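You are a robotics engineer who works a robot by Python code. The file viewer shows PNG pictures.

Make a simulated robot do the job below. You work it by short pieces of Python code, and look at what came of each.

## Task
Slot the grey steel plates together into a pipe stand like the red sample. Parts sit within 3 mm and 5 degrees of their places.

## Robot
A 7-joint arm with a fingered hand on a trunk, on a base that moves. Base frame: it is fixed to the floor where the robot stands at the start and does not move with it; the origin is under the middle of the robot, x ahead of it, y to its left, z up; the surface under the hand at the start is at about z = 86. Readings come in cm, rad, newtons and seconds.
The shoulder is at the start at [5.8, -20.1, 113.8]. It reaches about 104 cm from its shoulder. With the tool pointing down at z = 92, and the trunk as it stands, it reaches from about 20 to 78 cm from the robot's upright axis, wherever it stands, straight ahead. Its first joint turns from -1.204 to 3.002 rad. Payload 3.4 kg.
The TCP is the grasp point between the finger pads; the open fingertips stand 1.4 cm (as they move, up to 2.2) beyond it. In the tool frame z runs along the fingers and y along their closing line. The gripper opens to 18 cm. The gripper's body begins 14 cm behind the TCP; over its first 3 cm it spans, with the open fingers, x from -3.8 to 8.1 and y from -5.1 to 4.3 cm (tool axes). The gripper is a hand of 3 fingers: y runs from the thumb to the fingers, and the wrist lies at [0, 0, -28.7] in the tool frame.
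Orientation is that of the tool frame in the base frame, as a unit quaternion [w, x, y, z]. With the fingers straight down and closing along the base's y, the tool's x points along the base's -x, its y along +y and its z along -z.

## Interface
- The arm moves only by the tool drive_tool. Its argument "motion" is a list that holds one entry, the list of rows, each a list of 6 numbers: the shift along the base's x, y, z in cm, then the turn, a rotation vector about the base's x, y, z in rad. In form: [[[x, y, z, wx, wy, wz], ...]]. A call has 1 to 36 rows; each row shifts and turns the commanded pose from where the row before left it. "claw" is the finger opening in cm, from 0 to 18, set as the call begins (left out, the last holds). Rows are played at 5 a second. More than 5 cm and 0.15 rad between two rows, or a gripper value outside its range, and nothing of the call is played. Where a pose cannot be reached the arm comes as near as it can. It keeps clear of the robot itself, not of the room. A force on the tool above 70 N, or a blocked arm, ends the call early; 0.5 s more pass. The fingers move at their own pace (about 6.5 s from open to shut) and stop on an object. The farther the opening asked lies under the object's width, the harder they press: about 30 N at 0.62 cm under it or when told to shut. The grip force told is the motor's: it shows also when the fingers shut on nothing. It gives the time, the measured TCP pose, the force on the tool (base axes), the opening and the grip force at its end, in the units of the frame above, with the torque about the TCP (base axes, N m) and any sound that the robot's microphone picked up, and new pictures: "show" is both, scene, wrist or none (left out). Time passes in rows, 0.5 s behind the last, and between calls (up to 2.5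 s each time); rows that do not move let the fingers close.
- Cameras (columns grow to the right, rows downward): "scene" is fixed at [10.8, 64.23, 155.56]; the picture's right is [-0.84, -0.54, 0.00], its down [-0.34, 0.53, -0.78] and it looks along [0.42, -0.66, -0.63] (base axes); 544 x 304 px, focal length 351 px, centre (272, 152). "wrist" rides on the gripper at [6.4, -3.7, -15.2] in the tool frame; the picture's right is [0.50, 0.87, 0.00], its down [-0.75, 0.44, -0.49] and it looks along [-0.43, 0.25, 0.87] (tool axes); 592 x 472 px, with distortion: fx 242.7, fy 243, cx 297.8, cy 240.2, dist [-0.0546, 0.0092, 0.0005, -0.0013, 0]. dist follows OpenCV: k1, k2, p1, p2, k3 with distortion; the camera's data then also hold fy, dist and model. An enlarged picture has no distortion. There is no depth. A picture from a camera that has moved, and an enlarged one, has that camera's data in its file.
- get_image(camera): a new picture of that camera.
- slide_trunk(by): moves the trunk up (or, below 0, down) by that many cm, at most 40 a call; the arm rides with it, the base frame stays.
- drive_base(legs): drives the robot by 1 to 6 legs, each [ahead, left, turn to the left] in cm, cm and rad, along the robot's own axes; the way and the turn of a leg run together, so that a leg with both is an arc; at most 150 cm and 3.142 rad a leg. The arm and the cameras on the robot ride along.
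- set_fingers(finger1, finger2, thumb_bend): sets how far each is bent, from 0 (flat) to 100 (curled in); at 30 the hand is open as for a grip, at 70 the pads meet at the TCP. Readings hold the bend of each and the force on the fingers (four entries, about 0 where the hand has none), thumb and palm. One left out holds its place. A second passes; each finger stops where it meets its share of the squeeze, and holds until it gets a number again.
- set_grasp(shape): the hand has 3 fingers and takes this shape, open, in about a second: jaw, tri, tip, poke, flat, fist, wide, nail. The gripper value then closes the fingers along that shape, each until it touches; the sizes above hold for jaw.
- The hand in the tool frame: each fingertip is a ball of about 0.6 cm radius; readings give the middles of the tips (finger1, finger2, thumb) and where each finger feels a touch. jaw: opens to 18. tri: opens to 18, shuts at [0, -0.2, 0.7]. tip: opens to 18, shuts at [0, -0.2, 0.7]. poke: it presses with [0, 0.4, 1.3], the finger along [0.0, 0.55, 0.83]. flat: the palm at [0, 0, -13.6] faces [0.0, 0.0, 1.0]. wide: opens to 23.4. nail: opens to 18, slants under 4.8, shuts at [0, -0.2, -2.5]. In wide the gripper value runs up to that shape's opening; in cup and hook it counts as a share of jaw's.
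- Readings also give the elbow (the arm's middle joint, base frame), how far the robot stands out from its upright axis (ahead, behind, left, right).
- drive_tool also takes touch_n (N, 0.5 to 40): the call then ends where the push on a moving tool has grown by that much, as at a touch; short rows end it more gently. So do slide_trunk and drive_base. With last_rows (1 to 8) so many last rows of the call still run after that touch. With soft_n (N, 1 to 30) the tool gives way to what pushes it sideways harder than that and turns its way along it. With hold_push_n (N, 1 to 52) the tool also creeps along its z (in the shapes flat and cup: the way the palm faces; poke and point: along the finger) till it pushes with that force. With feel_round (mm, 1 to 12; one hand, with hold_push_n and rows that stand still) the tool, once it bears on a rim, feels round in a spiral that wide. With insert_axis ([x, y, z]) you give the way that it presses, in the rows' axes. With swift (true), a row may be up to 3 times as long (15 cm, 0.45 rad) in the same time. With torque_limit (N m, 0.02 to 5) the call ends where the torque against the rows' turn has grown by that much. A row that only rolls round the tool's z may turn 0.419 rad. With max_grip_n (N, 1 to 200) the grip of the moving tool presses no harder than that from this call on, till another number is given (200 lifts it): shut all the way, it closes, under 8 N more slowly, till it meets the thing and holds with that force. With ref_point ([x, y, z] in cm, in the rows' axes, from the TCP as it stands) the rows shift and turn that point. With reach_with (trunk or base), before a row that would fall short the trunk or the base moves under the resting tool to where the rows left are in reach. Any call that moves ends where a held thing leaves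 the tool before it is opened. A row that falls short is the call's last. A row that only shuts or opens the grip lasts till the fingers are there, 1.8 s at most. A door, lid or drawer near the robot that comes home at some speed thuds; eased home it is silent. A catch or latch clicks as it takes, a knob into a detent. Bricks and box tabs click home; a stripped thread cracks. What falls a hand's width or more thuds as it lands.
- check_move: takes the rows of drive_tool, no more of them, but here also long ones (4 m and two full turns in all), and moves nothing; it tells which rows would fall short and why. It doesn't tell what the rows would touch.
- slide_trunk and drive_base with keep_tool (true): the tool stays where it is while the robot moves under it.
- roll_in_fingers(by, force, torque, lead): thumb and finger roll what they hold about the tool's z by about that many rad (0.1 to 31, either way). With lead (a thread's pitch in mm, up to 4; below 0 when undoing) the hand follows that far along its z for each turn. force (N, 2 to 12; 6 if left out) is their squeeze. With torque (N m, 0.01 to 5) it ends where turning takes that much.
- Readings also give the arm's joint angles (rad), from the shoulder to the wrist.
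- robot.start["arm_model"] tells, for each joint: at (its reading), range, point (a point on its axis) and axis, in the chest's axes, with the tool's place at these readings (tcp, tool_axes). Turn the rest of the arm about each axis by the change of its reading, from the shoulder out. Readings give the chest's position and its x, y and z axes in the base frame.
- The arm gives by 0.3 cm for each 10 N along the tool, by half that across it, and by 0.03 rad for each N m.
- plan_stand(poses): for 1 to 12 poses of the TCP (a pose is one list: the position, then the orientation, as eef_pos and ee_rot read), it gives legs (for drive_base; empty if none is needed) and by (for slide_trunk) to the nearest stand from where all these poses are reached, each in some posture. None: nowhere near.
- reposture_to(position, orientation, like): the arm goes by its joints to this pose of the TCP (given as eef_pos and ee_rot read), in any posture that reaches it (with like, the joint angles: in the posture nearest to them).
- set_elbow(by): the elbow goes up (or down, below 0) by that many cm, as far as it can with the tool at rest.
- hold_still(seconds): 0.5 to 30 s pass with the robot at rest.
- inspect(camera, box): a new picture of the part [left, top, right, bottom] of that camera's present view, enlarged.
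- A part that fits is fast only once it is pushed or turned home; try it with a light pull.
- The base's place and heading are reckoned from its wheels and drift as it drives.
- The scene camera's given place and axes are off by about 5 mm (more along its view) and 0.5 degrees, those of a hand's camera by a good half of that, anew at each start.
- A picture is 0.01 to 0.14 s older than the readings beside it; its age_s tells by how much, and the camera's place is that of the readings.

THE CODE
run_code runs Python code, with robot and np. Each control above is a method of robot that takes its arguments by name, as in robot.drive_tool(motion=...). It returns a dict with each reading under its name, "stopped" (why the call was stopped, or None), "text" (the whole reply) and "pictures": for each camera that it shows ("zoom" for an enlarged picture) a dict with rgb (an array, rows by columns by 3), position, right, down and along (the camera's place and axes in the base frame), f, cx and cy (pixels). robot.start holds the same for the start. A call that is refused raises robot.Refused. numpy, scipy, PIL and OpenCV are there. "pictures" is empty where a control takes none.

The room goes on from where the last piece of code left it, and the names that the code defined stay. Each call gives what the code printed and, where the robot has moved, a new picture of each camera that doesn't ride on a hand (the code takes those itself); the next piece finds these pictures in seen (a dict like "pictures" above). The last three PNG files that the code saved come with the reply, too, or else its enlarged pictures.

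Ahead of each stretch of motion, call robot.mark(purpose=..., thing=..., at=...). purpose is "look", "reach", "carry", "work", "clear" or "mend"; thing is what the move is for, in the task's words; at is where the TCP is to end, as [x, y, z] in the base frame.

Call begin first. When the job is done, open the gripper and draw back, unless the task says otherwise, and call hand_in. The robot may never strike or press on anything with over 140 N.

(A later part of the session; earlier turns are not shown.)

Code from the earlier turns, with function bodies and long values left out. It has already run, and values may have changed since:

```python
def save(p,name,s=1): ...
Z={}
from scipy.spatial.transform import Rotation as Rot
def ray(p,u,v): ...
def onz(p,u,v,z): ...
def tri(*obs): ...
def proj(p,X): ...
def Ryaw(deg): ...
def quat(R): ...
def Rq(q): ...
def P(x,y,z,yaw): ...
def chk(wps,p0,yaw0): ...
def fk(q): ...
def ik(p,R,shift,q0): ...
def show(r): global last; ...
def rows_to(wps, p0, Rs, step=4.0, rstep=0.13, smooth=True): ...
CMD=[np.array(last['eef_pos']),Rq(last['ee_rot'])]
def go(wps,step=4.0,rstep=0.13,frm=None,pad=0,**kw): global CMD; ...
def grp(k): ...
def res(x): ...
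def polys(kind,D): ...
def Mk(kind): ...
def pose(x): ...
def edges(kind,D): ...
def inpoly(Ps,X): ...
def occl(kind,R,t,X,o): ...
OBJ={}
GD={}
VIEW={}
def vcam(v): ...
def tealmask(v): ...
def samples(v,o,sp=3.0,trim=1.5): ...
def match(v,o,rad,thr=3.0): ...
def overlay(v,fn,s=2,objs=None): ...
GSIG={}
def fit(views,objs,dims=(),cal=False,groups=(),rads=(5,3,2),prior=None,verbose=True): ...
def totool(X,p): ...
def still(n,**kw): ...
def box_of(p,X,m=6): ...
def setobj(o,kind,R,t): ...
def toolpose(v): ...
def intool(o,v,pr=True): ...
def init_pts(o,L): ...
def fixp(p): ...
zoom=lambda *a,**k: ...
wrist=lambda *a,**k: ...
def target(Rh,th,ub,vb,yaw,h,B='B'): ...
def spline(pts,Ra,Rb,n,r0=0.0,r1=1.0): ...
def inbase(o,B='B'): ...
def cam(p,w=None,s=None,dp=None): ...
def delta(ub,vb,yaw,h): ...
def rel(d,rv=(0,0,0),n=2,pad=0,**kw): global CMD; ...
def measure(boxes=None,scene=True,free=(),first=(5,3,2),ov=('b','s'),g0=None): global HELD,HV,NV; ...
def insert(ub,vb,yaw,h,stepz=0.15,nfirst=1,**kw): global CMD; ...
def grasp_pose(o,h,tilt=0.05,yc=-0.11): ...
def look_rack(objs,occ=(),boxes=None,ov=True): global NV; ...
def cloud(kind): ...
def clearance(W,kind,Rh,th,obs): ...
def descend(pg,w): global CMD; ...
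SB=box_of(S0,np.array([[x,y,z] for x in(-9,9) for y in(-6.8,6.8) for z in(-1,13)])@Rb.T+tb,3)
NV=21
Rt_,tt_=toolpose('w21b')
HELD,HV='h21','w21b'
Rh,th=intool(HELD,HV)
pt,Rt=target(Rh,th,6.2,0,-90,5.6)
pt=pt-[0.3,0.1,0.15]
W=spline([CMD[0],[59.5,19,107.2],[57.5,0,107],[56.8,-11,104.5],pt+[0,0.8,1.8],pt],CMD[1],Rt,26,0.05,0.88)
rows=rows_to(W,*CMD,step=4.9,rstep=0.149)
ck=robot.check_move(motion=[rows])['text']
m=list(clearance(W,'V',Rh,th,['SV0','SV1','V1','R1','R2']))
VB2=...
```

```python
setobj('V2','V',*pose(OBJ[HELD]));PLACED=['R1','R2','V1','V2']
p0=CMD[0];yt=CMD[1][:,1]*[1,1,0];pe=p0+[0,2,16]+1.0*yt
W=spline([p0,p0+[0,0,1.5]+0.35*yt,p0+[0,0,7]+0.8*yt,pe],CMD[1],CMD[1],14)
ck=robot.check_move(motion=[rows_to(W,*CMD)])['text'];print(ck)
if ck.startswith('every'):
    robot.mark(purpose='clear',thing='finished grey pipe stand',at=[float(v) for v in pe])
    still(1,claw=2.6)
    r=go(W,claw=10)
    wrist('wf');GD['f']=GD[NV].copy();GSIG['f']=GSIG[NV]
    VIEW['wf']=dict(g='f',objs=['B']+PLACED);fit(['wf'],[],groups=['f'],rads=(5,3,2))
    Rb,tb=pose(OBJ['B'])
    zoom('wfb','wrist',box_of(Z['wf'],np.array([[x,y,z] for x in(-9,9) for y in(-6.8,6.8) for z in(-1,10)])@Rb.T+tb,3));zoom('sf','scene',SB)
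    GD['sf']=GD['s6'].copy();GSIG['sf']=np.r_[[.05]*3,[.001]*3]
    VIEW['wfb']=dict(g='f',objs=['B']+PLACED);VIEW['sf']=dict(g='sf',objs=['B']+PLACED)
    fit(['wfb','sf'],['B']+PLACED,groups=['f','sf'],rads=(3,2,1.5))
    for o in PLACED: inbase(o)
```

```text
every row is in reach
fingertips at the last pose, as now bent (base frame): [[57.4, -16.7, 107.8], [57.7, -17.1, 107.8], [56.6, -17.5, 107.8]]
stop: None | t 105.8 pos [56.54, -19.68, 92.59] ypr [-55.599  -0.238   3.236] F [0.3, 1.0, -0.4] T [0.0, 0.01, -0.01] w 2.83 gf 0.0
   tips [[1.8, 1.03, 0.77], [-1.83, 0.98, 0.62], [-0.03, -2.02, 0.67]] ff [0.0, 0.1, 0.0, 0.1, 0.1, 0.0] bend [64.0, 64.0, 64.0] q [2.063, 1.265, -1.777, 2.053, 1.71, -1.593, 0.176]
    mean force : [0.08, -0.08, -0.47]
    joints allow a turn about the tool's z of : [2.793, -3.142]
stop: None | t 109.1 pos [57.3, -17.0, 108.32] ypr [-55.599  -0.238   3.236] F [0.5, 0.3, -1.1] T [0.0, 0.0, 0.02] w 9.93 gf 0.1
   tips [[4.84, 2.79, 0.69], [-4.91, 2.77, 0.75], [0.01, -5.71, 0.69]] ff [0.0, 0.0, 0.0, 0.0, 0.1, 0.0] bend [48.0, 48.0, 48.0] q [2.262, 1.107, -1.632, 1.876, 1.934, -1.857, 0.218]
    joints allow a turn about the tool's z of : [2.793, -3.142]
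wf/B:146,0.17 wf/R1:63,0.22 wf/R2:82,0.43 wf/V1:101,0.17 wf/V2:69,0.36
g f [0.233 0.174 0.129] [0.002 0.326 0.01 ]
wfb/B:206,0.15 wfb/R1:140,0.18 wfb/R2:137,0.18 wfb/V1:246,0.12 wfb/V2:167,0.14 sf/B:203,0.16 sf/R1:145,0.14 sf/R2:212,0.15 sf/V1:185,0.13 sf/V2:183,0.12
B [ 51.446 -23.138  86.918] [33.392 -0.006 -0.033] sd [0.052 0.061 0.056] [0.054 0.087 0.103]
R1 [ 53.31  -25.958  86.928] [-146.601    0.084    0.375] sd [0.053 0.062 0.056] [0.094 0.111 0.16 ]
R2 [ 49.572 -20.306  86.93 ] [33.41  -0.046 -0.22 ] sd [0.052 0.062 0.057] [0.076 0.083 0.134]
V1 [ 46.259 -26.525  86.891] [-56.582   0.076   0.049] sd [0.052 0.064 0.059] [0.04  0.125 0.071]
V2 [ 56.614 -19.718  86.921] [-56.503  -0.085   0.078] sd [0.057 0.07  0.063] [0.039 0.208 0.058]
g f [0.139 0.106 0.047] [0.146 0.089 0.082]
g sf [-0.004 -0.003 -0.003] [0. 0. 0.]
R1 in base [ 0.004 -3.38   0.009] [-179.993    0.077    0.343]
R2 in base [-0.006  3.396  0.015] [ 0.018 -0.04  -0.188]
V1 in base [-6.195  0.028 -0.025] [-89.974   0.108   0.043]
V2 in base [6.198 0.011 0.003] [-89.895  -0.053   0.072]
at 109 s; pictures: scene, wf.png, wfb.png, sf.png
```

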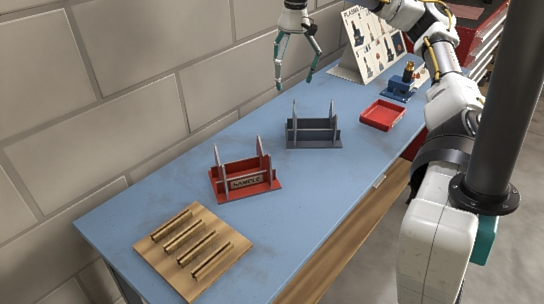

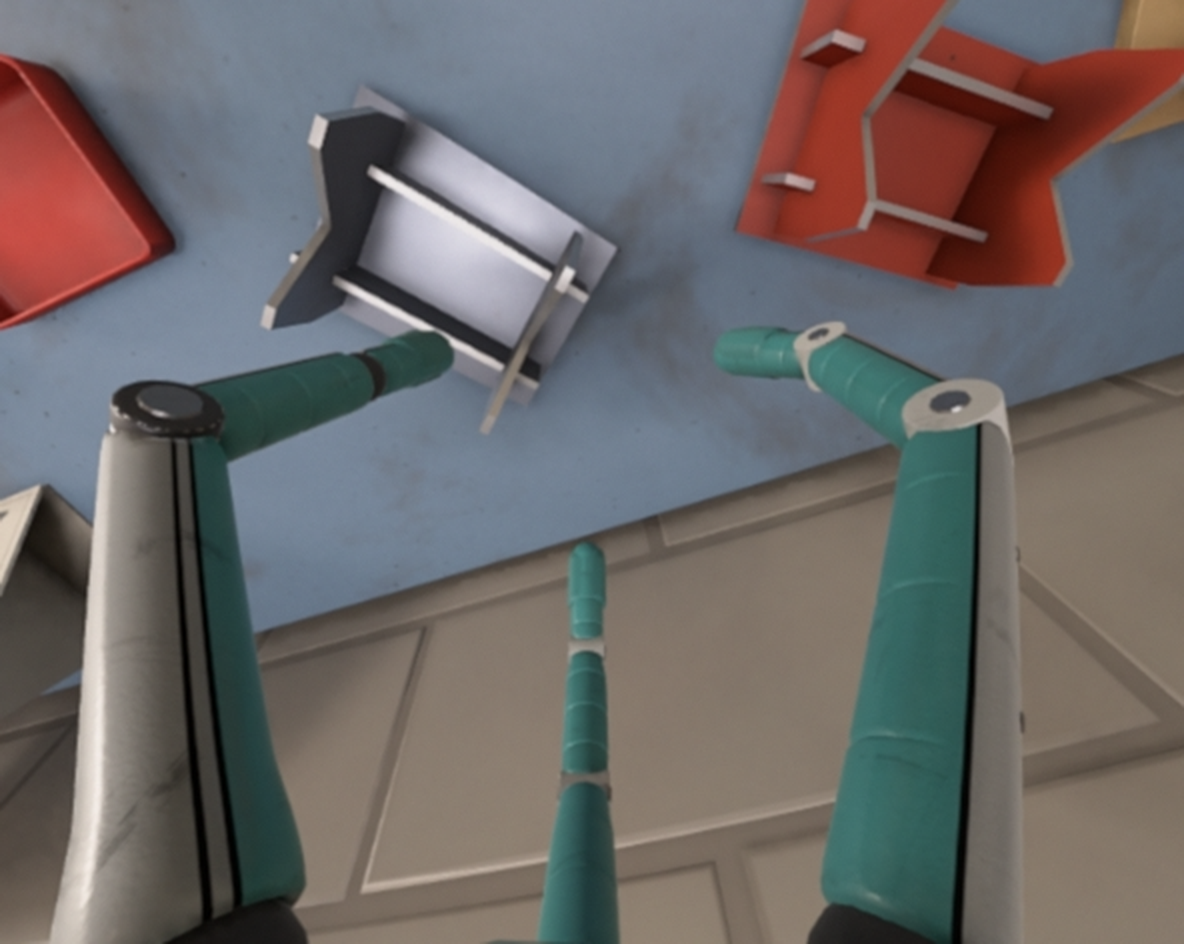

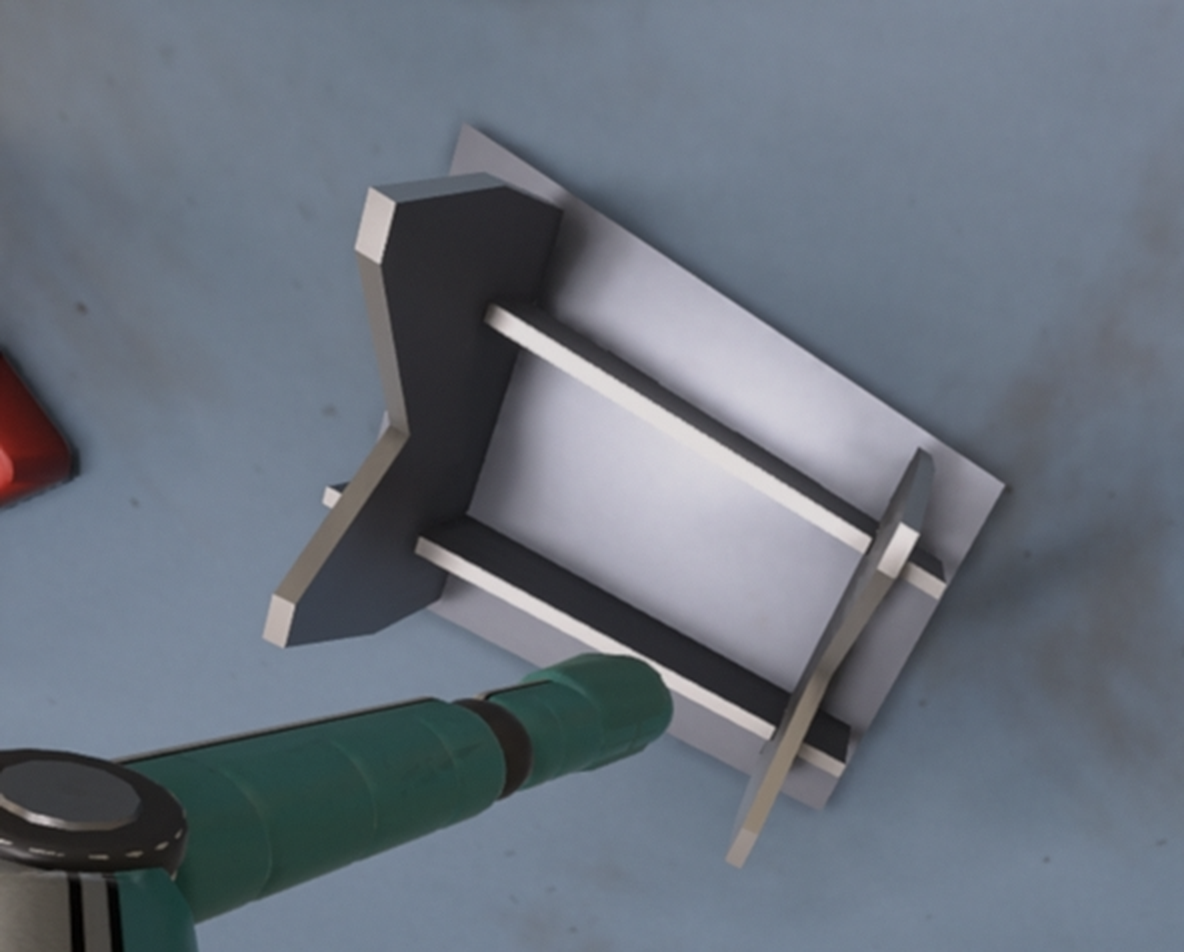

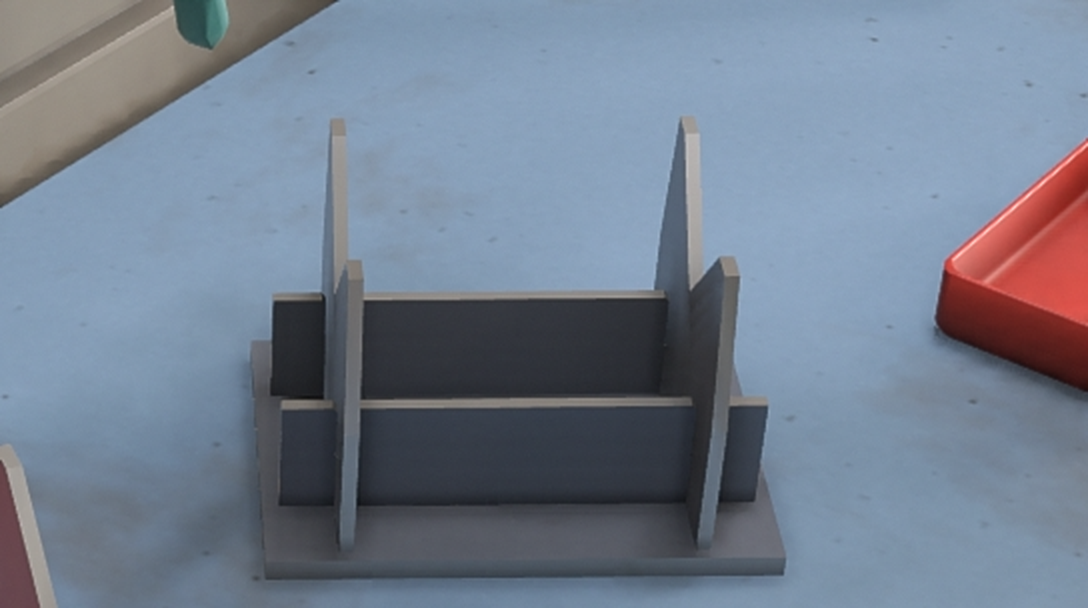

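Request:
hand_in()

```text
Handed in.
```

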